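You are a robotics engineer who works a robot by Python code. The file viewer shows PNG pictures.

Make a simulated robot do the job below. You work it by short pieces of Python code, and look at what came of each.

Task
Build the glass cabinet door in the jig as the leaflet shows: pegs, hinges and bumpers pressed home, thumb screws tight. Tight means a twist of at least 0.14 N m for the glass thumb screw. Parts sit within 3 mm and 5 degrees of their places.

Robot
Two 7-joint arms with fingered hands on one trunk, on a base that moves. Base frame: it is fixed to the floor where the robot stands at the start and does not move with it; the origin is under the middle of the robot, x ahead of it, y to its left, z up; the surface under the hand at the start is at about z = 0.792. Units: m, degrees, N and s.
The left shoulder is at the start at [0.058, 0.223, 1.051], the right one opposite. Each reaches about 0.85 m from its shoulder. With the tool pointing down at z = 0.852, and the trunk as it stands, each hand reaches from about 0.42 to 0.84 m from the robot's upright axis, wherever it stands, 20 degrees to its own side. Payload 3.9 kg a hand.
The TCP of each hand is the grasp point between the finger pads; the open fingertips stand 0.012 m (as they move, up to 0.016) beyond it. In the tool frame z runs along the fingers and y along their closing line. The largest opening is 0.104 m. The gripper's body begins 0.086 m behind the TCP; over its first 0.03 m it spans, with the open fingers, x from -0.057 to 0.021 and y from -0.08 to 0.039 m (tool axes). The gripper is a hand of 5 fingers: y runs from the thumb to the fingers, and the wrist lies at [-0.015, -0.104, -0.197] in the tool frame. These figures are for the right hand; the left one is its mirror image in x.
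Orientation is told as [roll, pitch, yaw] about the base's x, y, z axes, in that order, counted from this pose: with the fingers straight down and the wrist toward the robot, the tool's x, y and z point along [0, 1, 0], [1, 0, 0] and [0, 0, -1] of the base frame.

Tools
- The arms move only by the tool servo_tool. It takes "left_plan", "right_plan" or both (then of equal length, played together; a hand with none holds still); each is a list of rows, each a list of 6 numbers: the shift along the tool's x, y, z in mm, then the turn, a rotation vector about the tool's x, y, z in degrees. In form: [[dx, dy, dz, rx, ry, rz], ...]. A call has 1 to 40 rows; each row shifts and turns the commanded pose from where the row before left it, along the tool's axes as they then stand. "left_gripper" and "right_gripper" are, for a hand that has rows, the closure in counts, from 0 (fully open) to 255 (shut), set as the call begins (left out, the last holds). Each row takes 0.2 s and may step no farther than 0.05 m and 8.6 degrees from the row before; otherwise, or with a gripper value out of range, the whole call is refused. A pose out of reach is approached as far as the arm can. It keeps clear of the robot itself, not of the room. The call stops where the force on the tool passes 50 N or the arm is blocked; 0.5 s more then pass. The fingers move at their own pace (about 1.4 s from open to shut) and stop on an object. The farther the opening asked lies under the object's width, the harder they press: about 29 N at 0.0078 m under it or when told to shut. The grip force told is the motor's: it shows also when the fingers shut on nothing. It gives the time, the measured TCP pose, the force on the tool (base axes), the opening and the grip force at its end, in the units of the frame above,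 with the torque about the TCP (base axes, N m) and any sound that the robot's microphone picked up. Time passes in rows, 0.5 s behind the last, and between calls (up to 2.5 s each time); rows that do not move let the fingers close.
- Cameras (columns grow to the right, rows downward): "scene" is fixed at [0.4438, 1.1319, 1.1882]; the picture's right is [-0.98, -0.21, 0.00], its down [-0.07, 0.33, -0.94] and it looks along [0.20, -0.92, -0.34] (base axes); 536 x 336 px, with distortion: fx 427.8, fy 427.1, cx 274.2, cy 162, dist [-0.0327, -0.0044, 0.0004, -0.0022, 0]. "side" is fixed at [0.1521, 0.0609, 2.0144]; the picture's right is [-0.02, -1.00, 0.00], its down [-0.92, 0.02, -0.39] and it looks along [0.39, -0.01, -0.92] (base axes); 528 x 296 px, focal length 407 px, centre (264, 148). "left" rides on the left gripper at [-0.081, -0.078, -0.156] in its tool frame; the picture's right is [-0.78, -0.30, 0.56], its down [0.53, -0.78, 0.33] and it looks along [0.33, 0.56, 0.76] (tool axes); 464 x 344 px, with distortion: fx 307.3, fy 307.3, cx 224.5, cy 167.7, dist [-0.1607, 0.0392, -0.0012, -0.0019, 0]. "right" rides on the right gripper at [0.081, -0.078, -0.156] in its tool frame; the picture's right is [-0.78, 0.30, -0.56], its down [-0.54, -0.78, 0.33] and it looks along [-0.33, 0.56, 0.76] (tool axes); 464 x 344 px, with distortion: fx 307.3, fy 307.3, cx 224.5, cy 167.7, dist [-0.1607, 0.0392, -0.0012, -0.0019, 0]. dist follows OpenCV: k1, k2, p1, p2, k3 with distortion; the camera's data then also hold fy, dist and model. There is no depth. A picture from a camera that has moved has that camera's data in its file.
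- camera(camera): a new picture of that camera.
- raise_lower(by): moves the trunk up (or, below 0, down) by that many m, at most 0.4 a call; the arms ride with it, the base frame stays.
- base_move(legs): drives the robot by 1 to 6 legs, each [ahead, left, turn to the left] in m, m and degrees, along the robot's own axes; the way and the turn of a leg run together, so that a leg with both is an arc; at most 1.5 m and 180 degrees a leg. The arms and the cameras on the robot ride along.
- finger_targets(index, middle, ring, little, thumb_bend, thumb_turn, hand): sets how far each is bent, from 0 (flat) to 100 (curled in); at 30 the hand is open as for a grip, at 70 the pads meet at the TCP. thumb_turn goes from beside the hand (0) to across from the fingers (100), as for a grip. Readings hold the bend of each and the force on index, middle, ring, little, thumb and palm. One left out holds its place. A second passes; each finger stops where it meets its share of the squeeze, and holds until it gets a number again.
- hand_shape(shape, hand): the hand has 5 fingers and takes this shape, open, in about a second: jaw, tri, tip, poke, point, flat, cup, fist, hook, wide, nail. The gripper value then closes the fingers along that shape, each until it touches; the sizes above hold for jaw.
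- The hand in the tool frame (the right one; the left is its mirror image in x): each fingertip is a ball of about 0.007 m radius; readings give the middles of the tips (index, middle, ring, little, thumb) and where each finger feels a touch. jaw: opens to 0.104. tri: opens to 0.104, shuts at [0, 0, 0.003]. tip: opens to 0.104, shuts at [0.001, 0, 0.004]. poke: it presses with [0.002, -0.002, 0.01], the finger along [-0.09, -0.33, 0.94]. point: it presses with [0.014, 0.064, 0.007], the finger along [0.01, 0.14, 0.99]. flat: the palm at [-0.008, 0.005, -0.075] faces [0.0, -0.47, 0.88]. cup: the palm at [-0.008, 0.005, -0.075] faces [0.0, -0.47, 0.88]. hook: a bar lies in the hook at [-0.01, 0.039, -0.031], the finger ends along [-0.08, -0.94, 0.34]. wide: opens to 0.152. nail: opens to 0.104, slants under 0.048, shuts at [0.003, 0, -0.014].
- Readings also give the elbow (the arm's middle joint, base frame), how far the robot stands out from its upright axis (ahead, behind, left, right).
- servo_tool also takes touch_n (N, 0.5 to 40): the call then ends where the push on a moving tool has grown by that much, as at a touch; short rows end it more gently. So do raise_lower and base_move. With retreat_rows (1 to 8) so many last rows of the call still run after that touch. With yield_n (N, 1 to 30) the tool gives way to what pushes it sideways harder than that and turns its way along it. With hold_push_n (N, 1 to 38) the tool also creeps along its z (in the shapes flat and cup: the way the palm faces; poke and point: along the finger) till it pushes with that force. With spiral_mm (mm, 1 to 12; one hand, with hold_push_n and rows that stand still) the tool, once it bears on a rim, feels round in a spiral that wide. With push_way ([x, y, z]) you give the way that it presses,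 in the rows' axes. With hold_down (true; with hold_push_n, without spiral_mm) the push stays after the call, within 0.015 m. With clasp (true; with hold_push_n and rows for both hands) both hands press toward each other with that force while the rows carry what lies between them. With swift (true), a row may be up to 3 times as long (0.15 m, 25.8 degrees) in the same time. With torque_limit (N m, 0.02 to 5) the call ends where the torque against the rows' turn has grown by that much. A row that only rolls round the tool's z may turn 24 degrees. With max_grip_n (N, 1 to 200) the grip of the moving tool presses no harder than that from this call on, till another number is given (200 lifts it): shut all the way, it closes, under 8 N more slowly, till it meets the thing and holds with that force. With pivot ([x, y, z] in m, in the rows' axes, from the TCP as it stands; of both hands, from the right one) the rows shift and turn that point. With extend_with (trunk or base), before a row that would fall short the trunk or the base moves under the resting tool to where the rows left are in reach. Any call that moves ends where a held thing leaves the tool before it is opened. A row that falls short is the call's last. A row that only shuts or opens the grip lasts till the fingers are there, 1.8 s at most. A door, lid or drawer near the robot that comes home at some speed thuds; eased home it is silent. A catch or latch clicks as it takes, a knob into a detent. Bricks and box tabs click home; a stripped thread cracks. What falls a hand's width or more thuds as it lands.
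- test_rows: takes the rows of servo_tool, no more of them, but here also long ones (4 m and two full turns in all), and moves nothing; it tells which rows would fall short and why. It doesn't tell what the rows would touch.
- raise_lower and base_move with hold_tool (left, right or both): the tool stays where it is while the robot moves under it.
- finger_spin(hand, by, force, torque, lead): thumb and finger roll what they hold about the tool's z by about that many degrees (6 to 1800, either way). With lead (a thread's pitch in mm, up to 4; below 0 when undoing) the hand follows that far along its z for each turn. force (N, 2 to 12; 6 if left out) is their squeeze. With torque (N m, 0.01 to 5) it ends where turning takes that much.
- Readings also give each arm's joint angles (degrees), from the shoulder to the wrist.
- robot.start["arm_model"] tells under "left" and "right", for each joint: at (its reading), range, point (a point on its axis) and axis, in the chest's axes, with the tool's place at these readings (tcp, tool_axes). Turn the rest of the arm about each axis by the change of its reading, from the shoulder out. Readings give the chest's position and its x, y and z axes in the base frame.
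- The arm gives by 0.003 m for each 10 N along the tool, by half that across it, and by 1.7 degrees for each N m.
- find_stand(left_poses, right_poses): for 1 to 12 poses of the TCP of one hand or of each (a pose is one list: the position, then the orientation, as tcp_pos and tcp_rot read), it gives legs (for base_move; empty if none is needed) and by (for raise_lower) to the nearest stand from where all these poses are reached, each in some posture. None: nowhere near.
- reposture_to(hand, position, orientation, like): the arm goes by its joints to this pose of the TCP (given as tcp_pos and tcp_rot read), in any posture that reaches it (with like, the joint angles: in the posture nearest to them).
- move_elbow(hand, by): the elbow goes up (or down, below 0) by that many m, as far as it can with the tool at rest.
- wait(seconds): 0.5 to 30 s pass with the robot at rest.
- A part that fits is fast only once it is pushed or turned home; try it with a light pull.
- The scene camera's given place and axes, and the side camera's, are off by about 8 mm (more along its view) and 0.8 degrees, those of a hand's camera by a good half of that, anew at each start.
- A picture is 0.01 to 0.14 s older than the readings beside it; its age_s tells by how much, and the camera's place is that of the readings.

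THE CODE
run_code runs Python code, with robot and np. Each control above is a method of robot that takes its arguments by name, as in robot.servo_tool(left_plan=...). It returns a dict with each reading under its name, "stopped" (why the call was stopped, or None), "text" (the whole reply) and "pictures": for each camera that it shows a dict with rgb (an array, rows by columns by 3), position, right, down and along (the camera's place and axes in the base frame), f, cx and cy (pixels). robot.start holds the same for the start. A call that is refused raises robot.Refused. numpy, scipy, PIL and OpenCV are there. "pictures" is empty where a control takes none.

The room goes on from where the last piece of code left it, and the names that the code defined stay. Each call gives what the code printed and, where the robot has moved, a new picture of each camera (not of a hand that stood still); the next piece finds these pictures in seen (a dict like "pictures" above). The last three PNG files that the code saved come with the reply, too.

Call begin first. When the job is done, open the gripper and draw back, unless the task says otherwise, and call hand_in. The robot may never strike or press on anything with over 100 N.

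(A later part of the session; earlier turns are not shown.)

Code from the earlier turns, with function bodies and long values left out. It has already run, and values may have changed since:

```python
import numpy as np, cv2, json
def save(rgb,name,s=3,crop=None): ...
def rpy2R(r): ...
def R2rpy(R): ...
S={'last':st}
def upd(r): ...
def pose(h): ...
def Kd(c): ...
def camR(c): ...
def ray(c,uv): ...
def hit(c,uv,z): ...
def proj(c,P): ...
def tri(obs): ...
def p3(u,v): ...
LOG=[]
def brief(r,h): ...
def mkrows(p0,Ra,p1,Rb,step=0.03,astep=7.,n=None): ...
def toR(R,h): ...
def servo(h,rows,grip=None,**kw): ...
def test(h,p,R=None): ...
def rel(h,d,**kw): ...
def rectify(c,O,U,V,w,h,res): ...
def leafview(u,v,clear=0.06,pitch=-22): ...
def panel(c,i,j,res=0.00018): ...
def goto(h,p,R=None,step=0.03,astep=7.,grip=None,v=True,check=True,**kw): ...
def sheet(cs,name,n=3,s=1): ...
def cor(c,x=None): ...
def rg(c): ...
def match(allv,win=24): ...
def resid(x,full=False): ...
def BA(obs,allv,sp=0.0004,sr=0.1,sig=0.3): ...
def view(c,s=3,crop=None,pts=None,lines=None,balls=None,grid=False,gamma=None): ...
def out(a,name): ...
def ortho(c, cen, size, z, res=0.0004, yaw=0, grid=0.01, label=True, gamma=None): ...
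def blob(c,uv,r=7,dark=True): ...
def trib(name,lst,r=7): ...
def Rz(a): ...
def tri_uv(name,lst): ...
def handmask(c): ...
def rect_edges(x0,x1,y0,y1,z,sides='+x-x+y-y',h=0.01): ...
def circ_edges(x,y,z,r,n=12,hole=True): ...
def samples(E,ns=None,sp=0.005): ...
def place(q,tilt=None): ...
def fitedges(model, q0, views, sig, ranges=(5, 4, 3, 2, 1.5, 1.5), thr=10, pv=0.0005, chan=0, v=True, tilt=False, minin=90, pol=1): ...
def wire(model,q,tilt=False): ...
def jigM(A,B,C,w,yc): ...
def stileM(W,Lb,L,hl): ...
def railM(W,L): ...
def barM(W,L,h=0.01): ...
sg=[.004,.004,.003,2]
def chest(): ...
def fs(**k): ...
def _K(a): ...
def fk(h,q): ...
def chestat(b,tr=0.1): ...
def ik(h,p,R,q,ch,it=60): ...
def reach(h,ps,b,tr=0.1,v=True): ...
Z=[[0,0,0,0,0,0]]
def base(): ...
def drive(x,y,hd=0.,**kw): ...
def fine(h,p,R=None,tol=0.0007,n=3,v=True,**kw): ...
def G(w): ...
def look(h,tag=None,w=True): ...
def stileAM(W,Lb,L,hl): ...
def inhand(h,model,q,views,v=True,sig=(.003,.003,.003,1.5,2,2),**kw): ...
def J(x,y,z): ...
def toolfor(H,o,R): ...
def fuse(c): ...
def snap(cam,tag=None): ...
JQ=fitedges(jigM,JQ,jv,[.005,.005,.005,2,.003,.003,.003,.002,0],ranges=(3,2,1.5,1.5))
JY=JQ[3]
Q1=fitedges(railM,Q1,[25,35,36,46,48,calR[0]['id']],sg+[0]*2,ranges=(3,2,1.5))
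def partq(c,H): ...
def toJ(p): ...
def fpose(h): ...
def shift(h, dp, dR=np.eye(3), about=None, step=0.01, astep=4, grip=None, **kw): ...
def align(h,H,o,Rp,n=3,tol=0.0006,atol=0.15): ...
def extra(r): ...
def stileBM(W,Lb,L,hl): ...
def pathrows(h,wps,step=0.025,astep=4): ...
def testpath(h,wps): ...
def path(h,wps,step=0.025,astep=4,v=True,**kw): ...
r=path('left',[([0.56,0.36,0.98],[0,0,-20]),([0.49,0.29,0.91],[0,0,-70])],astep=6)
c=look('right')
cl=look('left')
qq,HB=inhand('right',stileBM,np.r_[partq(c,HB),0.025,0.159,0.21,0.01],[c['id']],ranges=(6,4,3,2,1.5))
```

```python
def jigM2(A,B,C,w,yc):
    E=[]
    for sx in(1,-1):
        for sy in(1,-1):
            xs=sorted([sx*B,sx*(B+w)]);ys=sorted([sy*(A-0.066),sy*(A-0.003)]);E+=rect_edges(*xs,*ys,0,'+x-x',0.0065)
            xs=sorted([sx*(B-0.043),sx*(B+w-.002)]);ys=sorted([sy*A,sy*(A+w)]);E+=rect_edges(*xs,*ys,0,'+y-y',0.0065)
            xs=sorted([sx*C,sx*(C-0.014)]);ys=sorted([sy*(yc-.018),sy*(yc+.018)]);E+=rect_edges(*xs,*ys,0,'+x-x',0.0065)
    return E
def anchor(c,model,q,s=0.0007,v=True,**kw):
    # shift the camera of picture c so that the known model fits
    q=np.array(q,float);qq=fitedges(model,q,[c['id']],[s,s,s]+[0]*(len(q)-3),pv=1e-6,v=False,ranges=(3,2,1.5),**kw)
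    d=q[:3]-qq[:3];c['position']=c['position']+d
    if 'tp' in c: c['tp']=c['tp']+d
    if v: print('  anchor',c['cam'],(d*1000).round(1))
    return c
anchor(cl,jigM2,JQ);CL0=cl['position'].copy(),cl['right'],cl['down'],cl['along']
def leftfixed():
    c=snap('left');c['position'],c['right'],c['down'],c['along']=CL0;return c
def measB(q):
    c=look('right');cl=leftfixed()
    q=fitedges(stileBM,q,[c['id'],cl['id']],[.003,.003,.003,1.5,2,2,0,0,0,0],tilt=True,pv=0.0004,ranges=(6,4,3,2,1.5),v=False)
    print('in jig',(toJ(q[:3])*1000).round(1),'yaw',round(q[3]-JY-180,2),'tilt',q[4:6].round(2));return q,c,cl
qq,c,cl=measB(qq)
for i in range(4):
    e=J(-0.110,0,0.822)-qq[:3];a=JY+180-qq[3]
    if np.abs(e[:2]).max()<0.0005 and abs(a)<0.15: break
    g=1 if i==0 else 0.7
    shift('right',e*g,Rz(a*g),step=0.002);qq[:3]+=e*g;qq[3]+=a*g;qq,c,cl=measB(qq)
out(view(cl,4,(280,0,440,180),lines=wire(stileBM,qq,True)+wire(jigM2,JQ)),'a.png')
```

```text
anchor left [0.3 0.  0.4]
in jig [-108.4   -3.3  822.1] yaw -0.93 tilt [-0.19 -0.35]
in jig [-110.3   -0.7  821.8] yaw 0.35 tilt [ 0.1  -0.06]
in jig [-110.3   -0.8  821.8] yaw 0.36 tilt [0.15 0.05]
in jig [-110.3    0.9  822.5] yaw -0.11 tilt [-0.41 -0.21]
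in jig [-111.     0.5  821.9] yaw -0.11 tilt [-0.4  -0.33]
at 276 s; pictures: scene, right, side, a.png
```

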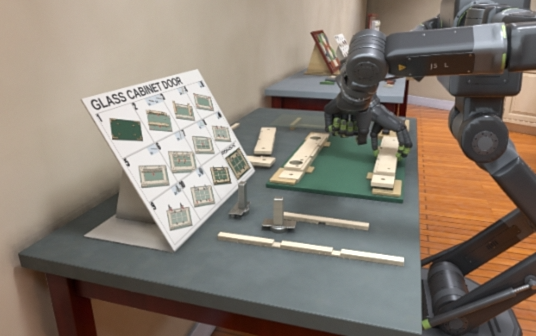

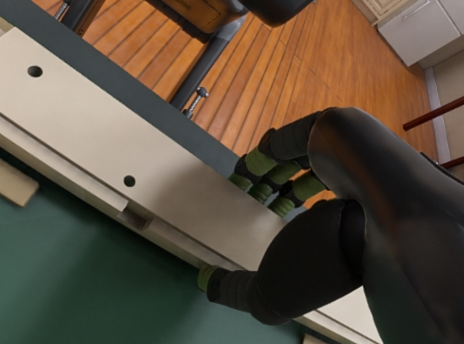

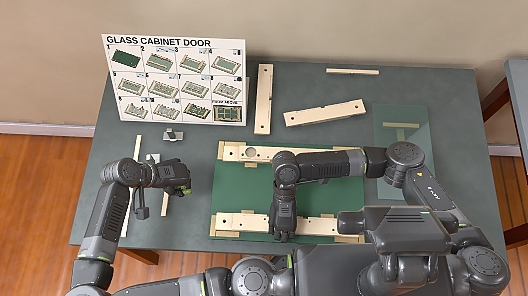

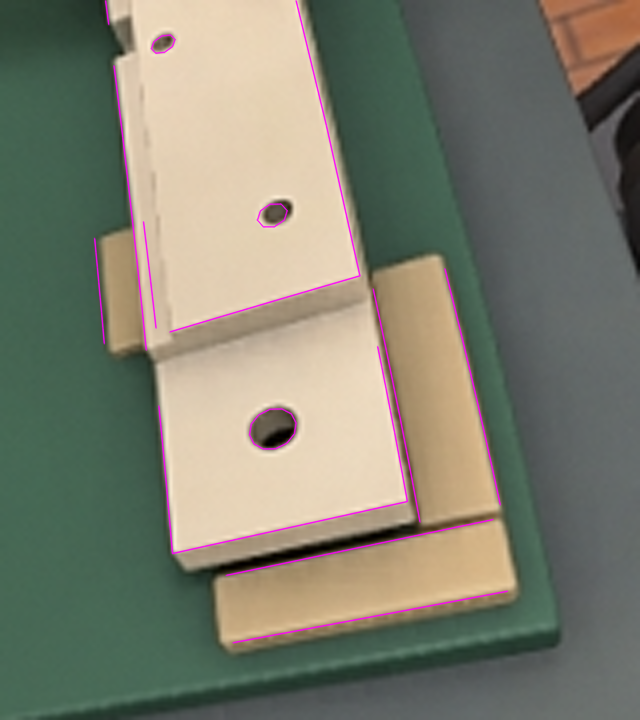

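```python
shift('right',[0.0006,-0.0002,-0.002],step=0.002);qq[2]-=0.002;qq,c,cl=measB(qq)
r=shift('right',[0,0,-0.012],step=0.0015,touch_n=4);brief(r,'right')
c=look('right');qq[2]=partq(c,HB)[2];qq,c,cl=measB(qq)
out(view(cl,4,(280,0,440,180),lines=wire(stileBM,qq,True)),'a.png')
```

```text
in jig [-110.    -0.2  819.6] yaw -0.21 tilt [-0.51 -0.19]
right pos [0.4072, -0.009, 0.8109] rot [-0.3, -0.5, 177.5] F [0.5, -0.4, -0.8] T [0.01, -0.03, 0.02] w 0.0387 gf 25.8 ff [13.2, 7.1, 4.1, 0.0, 24.9, 0.0] stopped stopped in row 7 (right hand): the force on the tool changed by as much as was asked; the commanded pose now lies on the row's line, as far along as the tool got {}
in jig [-110.    -0.2  813.3] yaw 0.02 tilt [-0.66 -0.24]
at 280 s; pictures: scene, right, side, a.png
```

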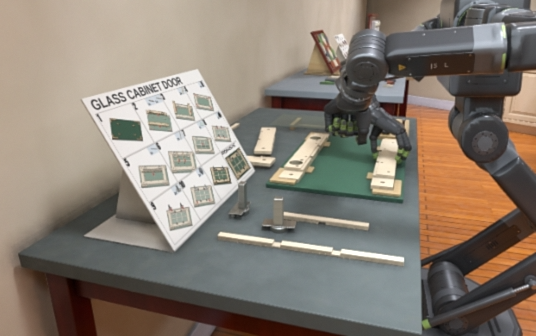

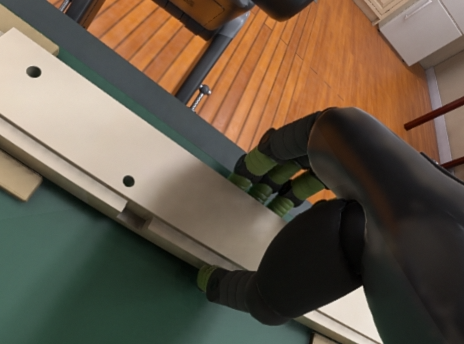

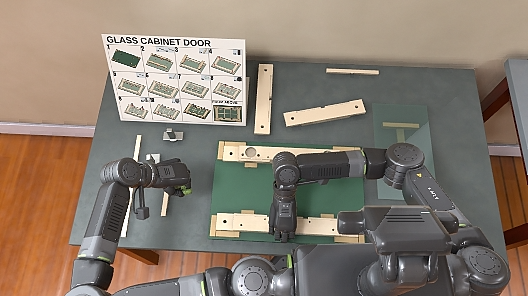

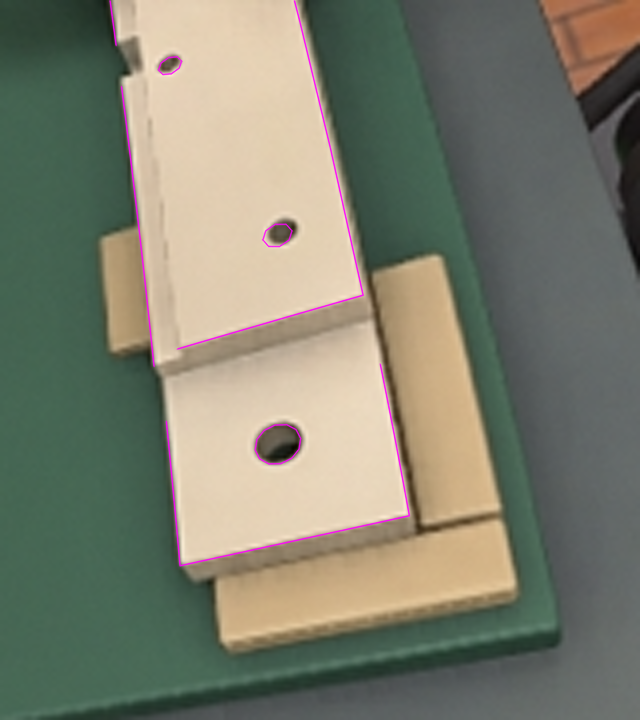

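```python
r=shift('right',[0,0,-0.002],step=0.001,touch_n=6);brief(r,'right')
r=servo('right',Z*2,G(0.070));brief(r,'right')
r=shift('right',[0,0,0.07],step=0.012)
qq[2]=0.812;qq[4:6]=0;qq,c,cl=measB(qq)
out(view(cl,4,(280,0,440,180),lines=wire(stileBM,qq,True)),'a.png')
for b in([0.2,-0.14,0],[0.2,0.0,0],[0.24,0.05,0],[0.24,0.1,0],[0.24,0.2,0]):
    print(b,reach('right',[[0.7846,-0.151,0.795,0,0,10],[0.505,-0.202,0.81,0,0,86],[0.846,0.05,0.795,0,0,86],[0.76,0.056,0.795,0,0,86],[0.531,0.167,0.81,0,0,86]],b,v=False))
```

```text
right pos [0.4069, -0.0089, 0.8106] rot [-0.4, -0.7, 177.4] F [0.4, -1.1, 1.8] T [-0.04, -0.09, 0.06] w 0.0387 gf 24.9 ff [13.4, 7.3, 4.2, 0.1, 25.0, 0.0] stopped None {}
right pos [0.4071, -0.009, 0.8108] rot [-0.2, -0.7, 177.4] F [0.5, 1.2, 0.2] T [0.01, -0.01, -0.04] w 0.0705 gf 0.1 ff [0.0, 0.0, 0.0, 0.0, 0.1, 0.1] stopped None {}
in jig [-110.2    1.4  813.6] yaw -0.11 tilt [-1.1   0.39]
[0.2, -0.14, 0] [  39.   20. -108.  -29.    4.]
[0.2, 0.0, 0] [ 59.  21. -49.  28.  29.]
[0.24, 0.05, 0] [48. 18. 23. 42. 33.]
[0.24, 0.1, 0] [49. 23. 31. 49. 27.]
[0.24, 0.2, 0] [56. 37. 33. 52. 18.]
at 285 s; pictures: scene, right, side, a.png
```

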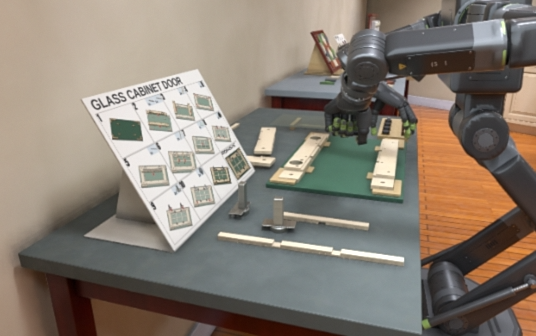

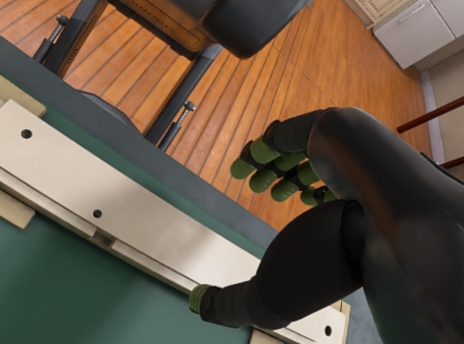

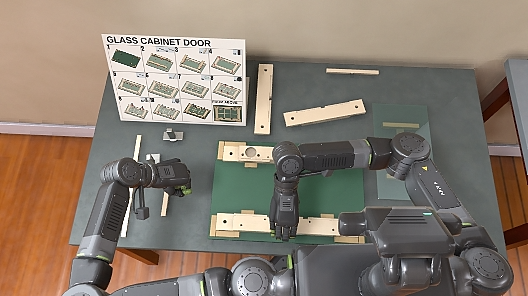

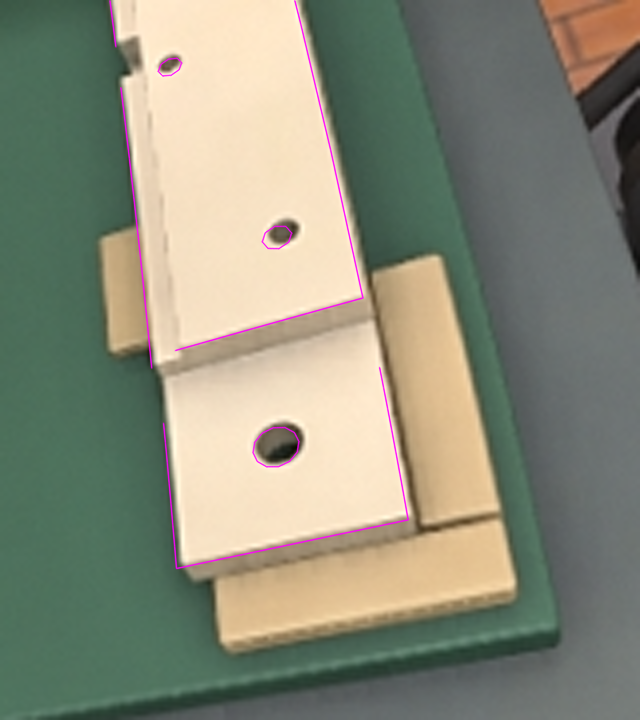

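```python
path('right',[([0.47,-0.10,0.93],[0,0,140]),([0.52,-0.22,0.93],[0,0,80])],astep=6,v=False)
c1=look('right')
goto('left',[0.47,0.20,0.90],[0,0,-70],v=False);c2=look('left');anchor(c2,jigM2,JQ)
q=fitedges(stileBM,qq,[c['id'],cl['id'],c1['id'],c2['id']],[.003,.003,.003,1.5,2,2,0,0,0,0],tilt=True,pv=0.0004);print(toJ(q[:3]))
sheet([view(c1,2,lines=wire(stileBM,q,True)),view(c2,2)],'a.png',2)
out(view(snap('scene'),8,(260,140,420,210)),'b.png')
```

```text
anchor left [-0.9 -1.1  0.7]
fit [  0.4086  -0.0101   0.8133 176.0386  -0.6356   0.5919   0.025    0.159    0.21     0.01  ] n [89, 71, 82, 76] med 0.12 offs [0.1 0.5 0.4 0.1]
[-0.1098 -0.0001  0.8133]
at 292 s; pictures: scene, right, left, side, a.png, b.png
```

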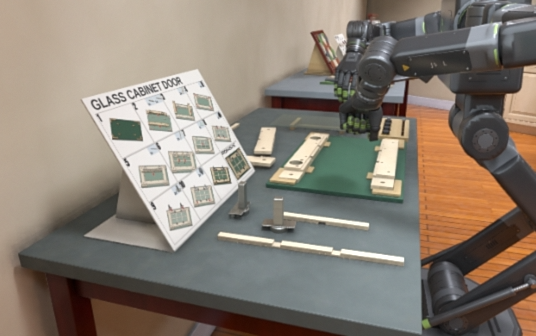

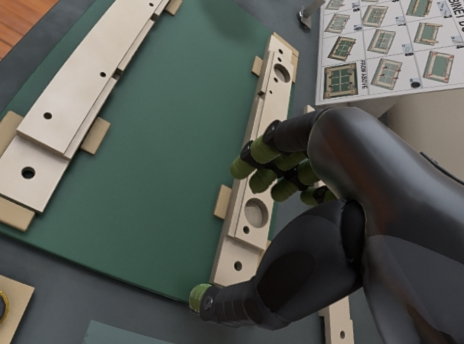

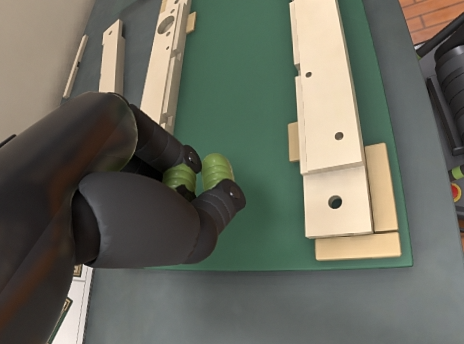

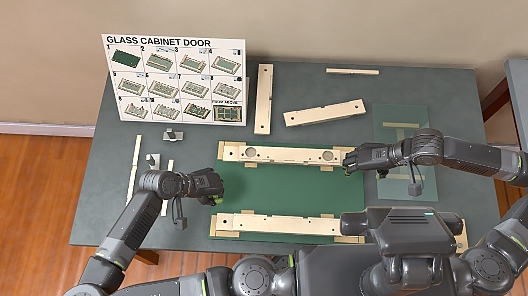

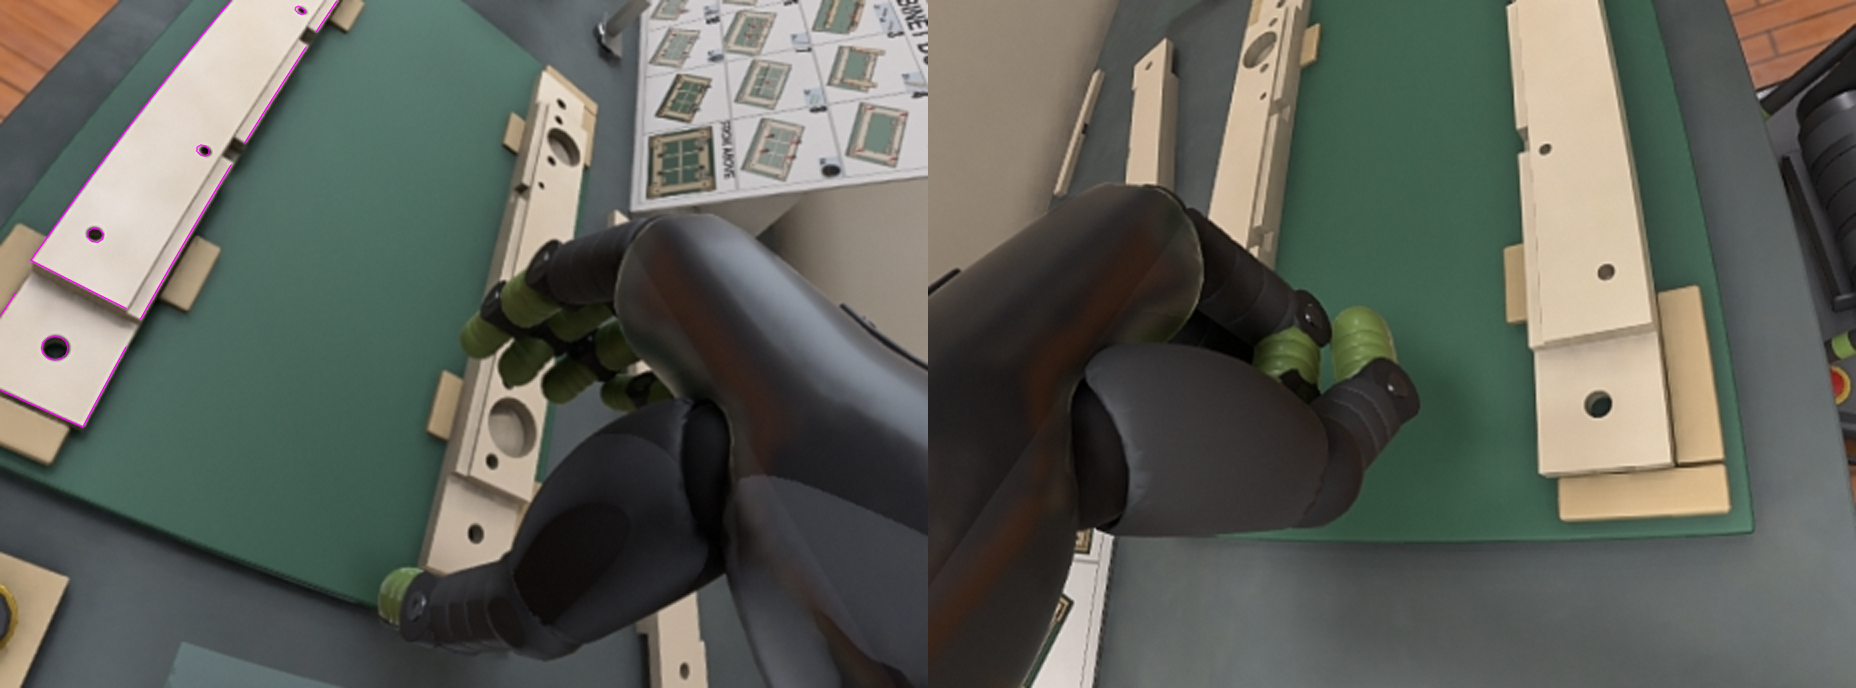

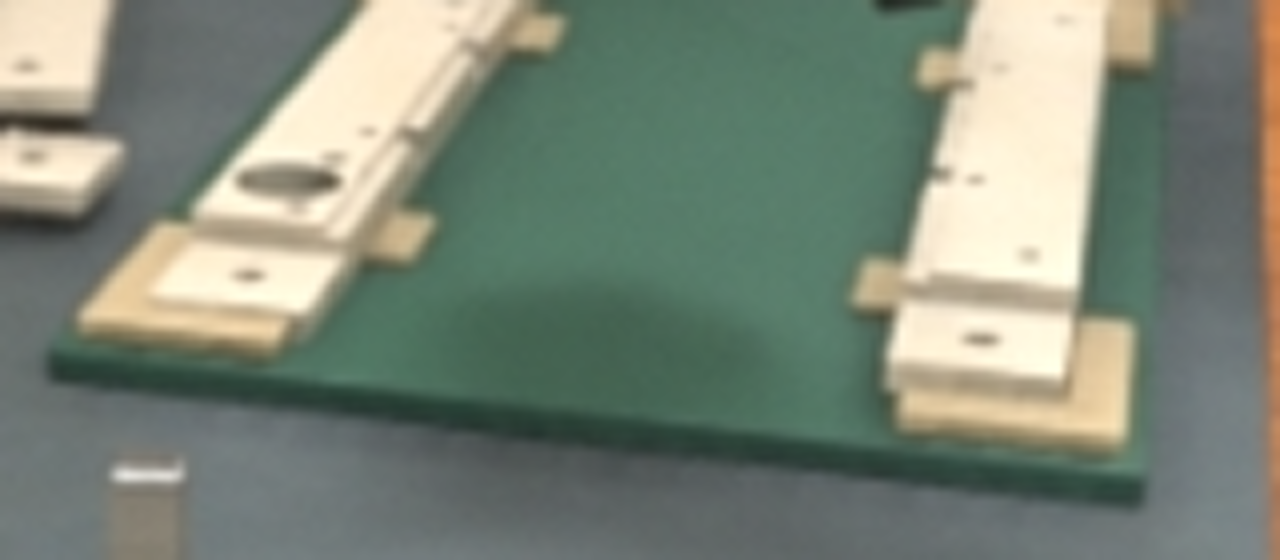

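```python
r=upd(robot.hand_shape(shape='poke',hand='left'));print(r['left_fingertips'])
def tipgoto(h,P_,R,idx=0,**kw):
    R=toR(R,h);t=np.array(S['last'][h+'_fingertips'][idx]);return fine(h,np.array(P_)-R@t,R,tol=0.001,**kw)
tipgoto('left',J(-0.110,0.225,0.84),[0,0,-60])
tipgoto('left',J(-0.110,0.223,0.8085),[0,0,-60],step=0.008)
c=look('left');out(view(c,3),'a.png')
r=shift('left',Rz(JY)@[0,-0.008,0],step=0.001,touch_n=3);brief(r,'left');print(r.get('left_touch'))
out(view(snap('scene'),8,(260,140,420,210)),'b.png')
c=look('left');out(view(c,3),'c.png');print(toJ(c['tp']+c['tR']@c['tips'][0]))
```

```text
[[-0.0037, -0.0053, 0.0013], [0.009, -0.0036, -0.0432], [0.0255, -0.0069, -0.0513], [0.0372, -0.0088, -0.0571], [-0.0155, 0.0037, -0.037]]
left pos [0.4281, 0.2106, 0.8418] rot [0.0, -0.1, -59.7] F [-0.3, -0.1, 0.6] T [-0.01, 0.02, -0.04] w 0.0002 gf 0.1 ff [0.0, 0.0, 0.0, 0.1, 0.0, 0.0] stopped None {}
left pos [0.4281, 0.2156, 0.8126] rot [0.1, 0.1, -60.1] F [0.2, 0.7, -0.2] T [0.02, 0.0, -0.02] w 0.0002 gf 0.1 ff [0.0, 0.1, 0.0, 0.1, 0.0, 0.0] stopped None {}
left pos [0.4258, 0.2071, 0.8116] rot [0.1, 0.0, -60.1] F [-0.1, 0.5, 0.5] T [0.01, 0.02, -0.01] w 0.0002 gf 0.0 ff [0.0, 0.1, 0.0, 0.1, 0.0, 0.0] stopped None {}
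None
[-0.1087  0.217   0.8094]
at 303 s; pictures: scene, left, side, a.png, b.png, c.png
```

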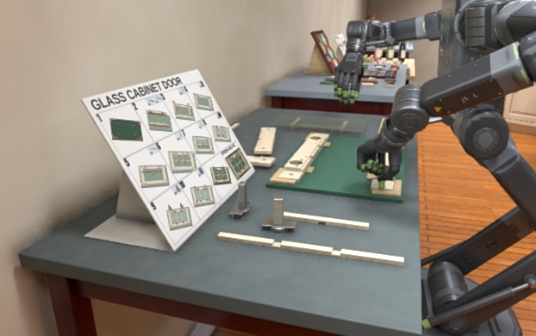

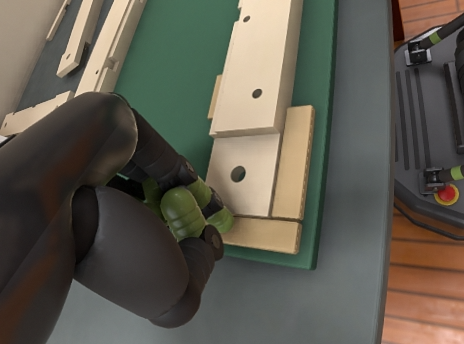

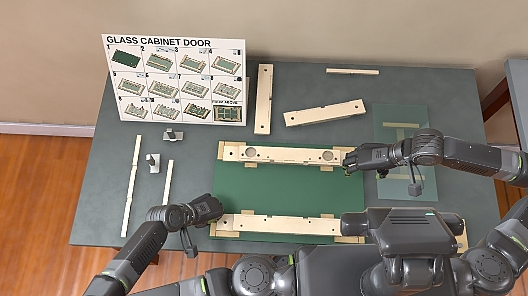

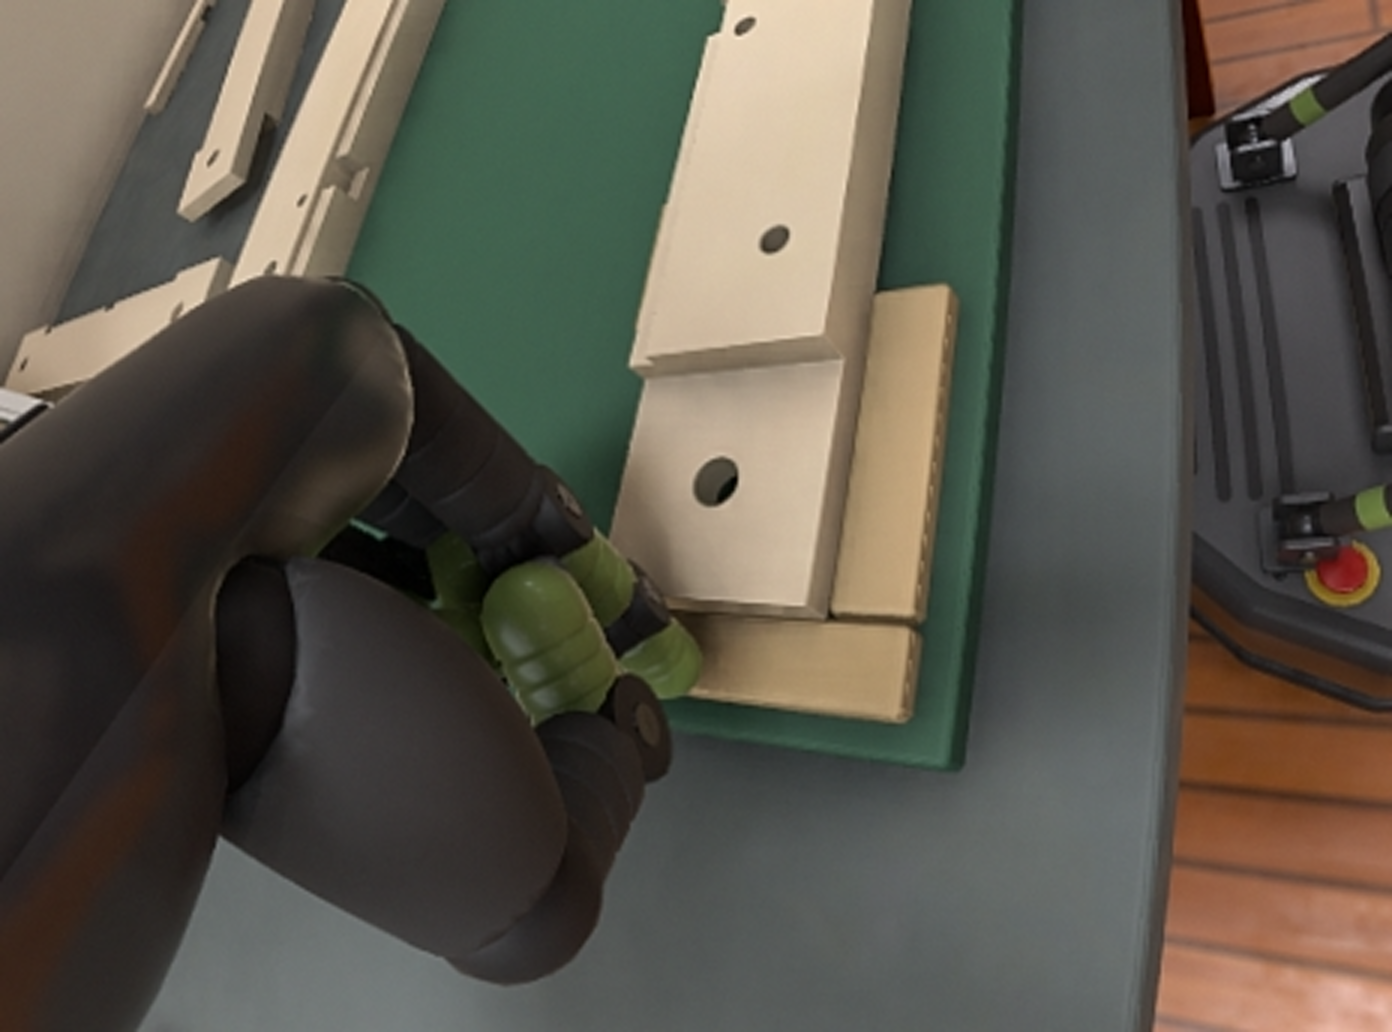

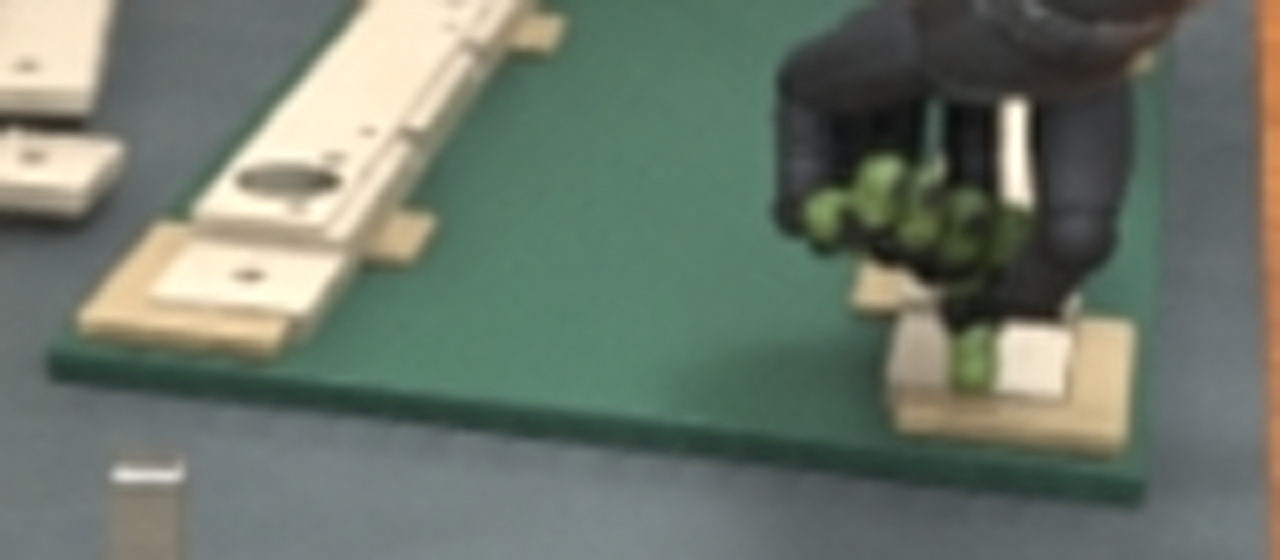

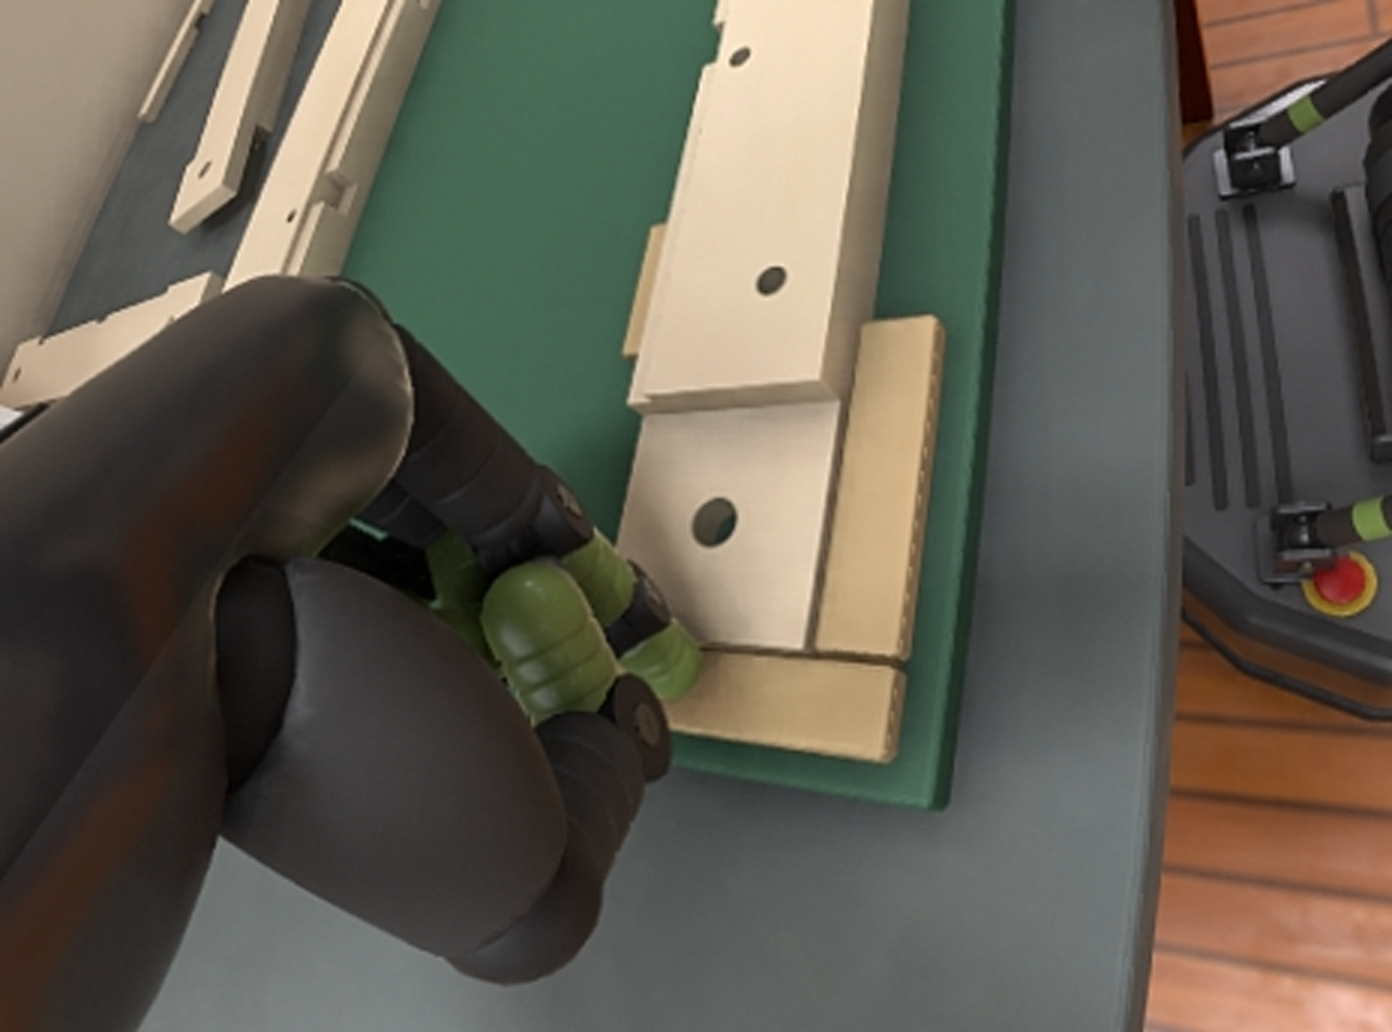

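```python
shift('left',[0,0.005,0.06],step=0.015)
c3=look('left');anchor(c3,jigM2,JQ);anchor(c,jigM2,JQ)
QBp=fitedges(stileBM,np.r_[J(-0.11,0,0.812),JY+180,0,0,0.025,0.159,0.21,0.01],[c['id'],c3['id']],[.003,.003,.001,1.5,1,1,0,0,0,0],tilt=True,pv=0.0003);print(toJ(QBp[:3]))
path('left',[([0.50,0.30,0.98],[0,0,-50]),([0.52,0.40,1.02],[0,0,0])],astep=7,v=False)
goto('right',[0.58,-0.25,0.95],[0,0,60],v=False)
drive(0.25,0.10)
goto('right',[0.80,-0.06,0.92],[0,0,60],v=False);c1=look('right')
goto('right',[0.86,-0.07,0.90],[0,0,86],v=False);c2=look('right')
Q1=fitedges(railM,Q1,[25,46,c1['id'],c2['id']],sg+[0]*2,ranges=(3,2,1.5))
sheet([view(c,2,lines=wire(railM,Q1)) for c in(c1,c2)],'a.png',2)
out(np.hstack([ortho(c,(0.86,0.08),(0.3,0.16),0.782,0.0004,gamma=0.7) for c in(LOG[25],c1,c2)]),'b.png')
```

```text
anchor left [ 0.1 -1.3  0.2]
  anchor left [-0.9 -0.9 -0.1]
fit [  0.4075  -0.0098   0.8115 175.7931   0.3104   0.3129   0.025    0.159    0.21     0.01  ] n [82, 107] med 0.09 offs [0.1 0. ]
[-0.1109  0.0001  0.8115]
base [0.2534 0.1029 0.5   ] None {}
fit [ 0.8467  0.0503  0.799  85.9036  0.0251  0.1347] n [77, 95, 91, 105] med 0.17 offs [0.5 0.2 0.7 0.2]
at 316 s; pictures: scene, right, left, side, a.png, b.png
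```

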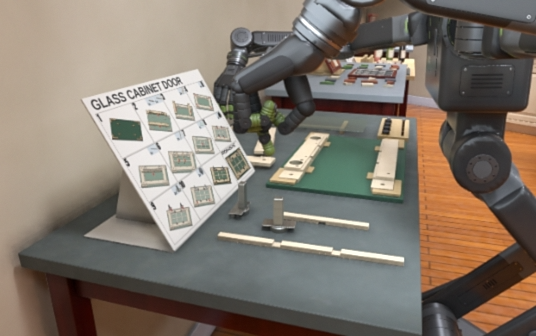

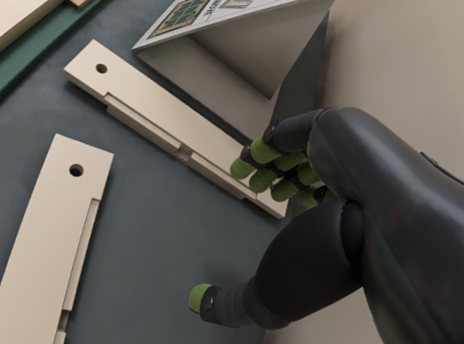

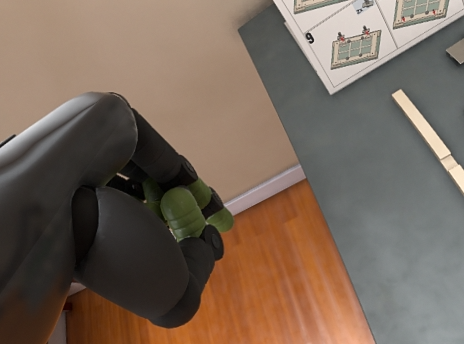

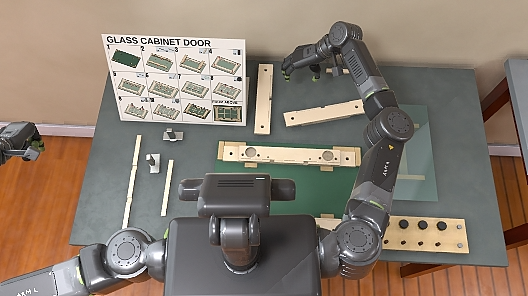

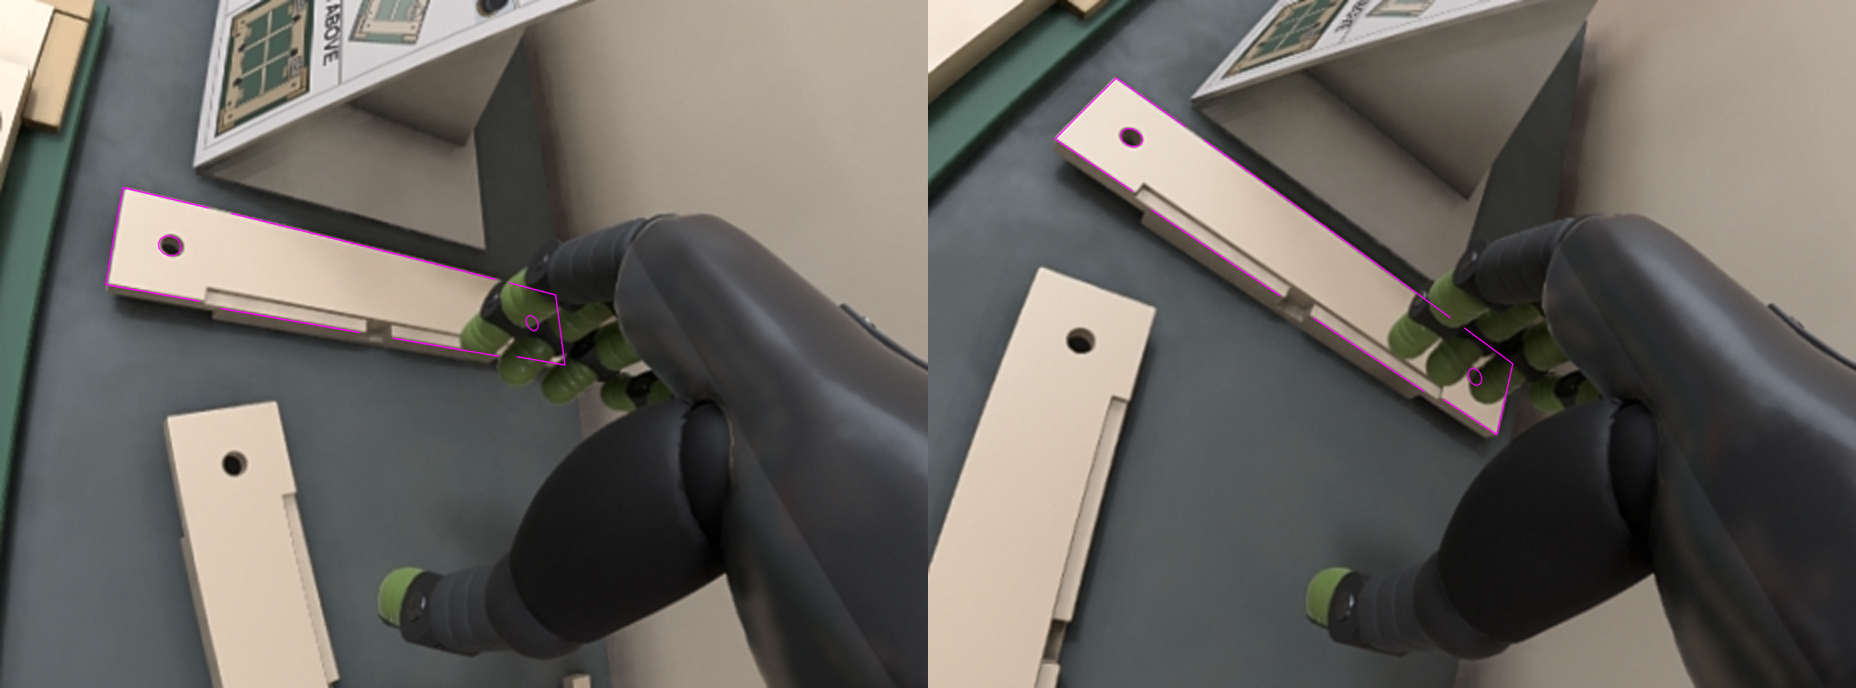

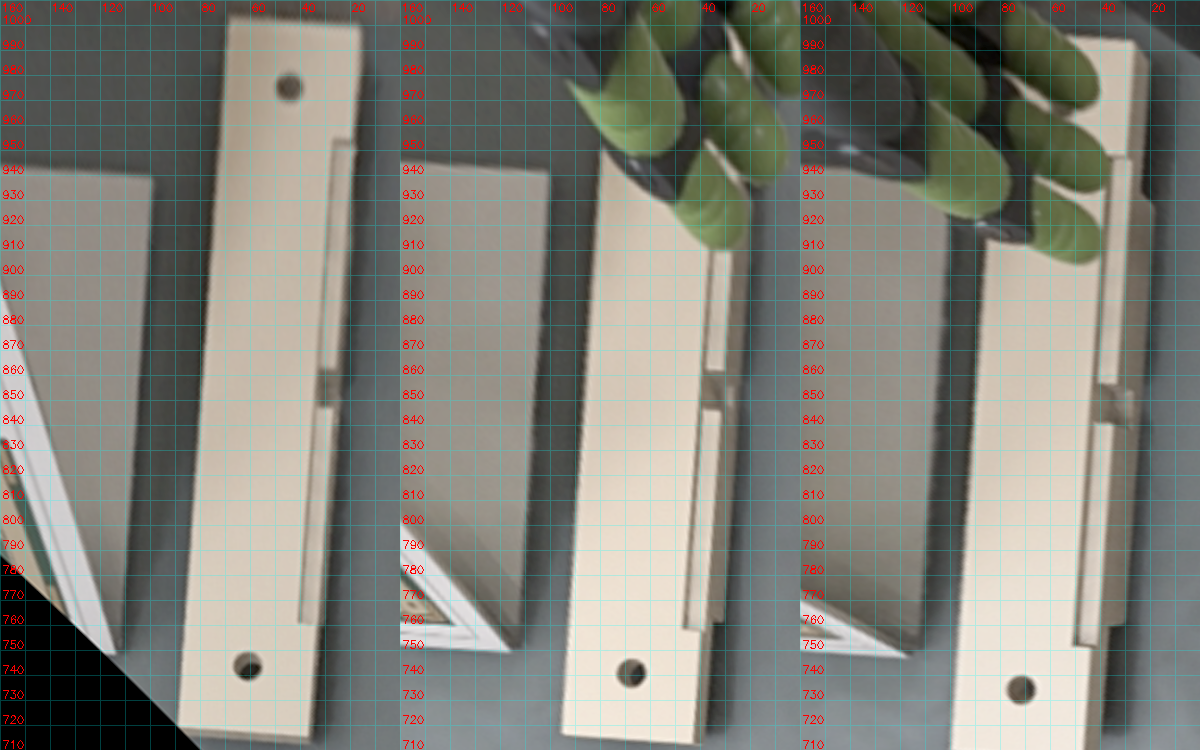

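```python
gp=np.array([Q1[0],Q1[1],0])+Rz(Q1[3])@[0.001,-0.014,0];print(gp)
fine('right',[gp[0],0.0,0.825],[0,0,85.9],grip=G(0.064),tol=0.0015)
r=goto('right',[gp[0],gp[1],0.82],[0,0,85.9],step=0.005,touch_n=3)
if not r['stopped']:
    fine('right',[gp[0],gp[1],0.818],[0,0,85.9],tol=0.001)
    r=goto('right',[gp[0],gp[1],0.7935],[0,0,85.9],step=0.004,touch_n=4)
if not r['stopped']:
    r=servo('right',Z*6,255,max_grip_n=25);brief(r,'right');print(r['right_touch'])
    r=shift('right',[0,-0.004,0.012],step=0.005);r=shift('right',[0,-0.02,0.018],step=0.01);r=shift('right',[0,-0.03,0.01],step=0.01);brief(r,'right')
    c=look('right');print(S['last']['right_mean force'])
    qq,H1=inhand('right',railM,np.r_[c['tp']+[-0.014,-0.001,0.005],85.5,0,0,0.025,0.135],[c['id']],ranges=(8,6,4,3,2,1.5));print(H1)
    out(view(c,3,lines=wire(railM,qq,True)),'a.png')
```

```text
[0.8607 0.0503 0.    ]
right pos [0.8631, 0.0017, 0.8261] rot [0.0, -0.1, 86.0] F [-0.3, 0.5, -0.6] T [0.03, 0.01, 0.02] w 0.0646 gf 0.1 ff [0.0, 0.0, 0.0, 0.0, 0.0, 0.0] stopped None {}
right pos [0.859, 0.0499, 0.8194] rot [0.0, 0.2, 86.1] F [0.2, 1.0, 0.3] T [0.01, -0.02, -0.01] w 0.0646 gf 0.2 ff [0.1, 0.1, 0.1, 0.0, 0.1, 0.1] stopped None {}
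right pos [0.8598, 0.0505, 0.8185] rot [0.2, -0.1, 85.5] F [-1.0, 0.3, 0.9] T [0.06, 0.0, -0.02] w 0.0646 gf 0.2 ff [0.0, 0.0, 0.1, 0.0, 0.0, 0.0] stopped None {}
right pos [0.8599, 0.0483, 0.7919] rot [-0.1, -0.1, 86.0] F [-1.5, 0.1, 1.0] T [-0.01, 0.0, 0.0] w 0.0646 gf 0.1 ff [0.0, 0.3, 0.0, 0.0, 0.6, 0.0] stopped None {}
right pos [0.8596, 0.0487, 0.792] rot [-0.1, -0.1, 86.0] F [0.9, 0.7, 0.0] T [-0.06, 0.02, 0.0] w 0.0404 gf 24.8 ff [13.4, 7.3, 2.9, 0.2, 25.0, 0.0] stopped None {}
[[0.0065, 0.0228, 0.0046], [-0.0108, 0.0217, 0.0031], [-0.0269, 0.0211, -0.0003], None, [0.0009, -0.0271, 0.0033]]
right pos [0.8616, -0.0031, 0.8318] rot [-0.1, -0.1, 86.0] F [0.9, -0.7, -1.4] T [0.04, 0.0, -0.02] w 0.0387 gf 25.4 ff [12.9, 7.0, 3.9, 1.3, 24.9, 0.0] stopped None {}
[-0.28, -0.12, -1.58]
fit [ 0.8477 -0.0038  0.8389 83.0488 -0.6741  0.9642  0.025   0.135 ] n [70] med 0.08 offs [0.]
(array([ 0.0135, -0.0016, -0.0066]), array([[-0.0518,  0.9986,  0.0091],
       [ 0.9985,  0.0516,  0.0189],
       [ 0.0184,  0.0101, -0.9998]]))
at 332 s; pictures: scene, right, side, a.png
```

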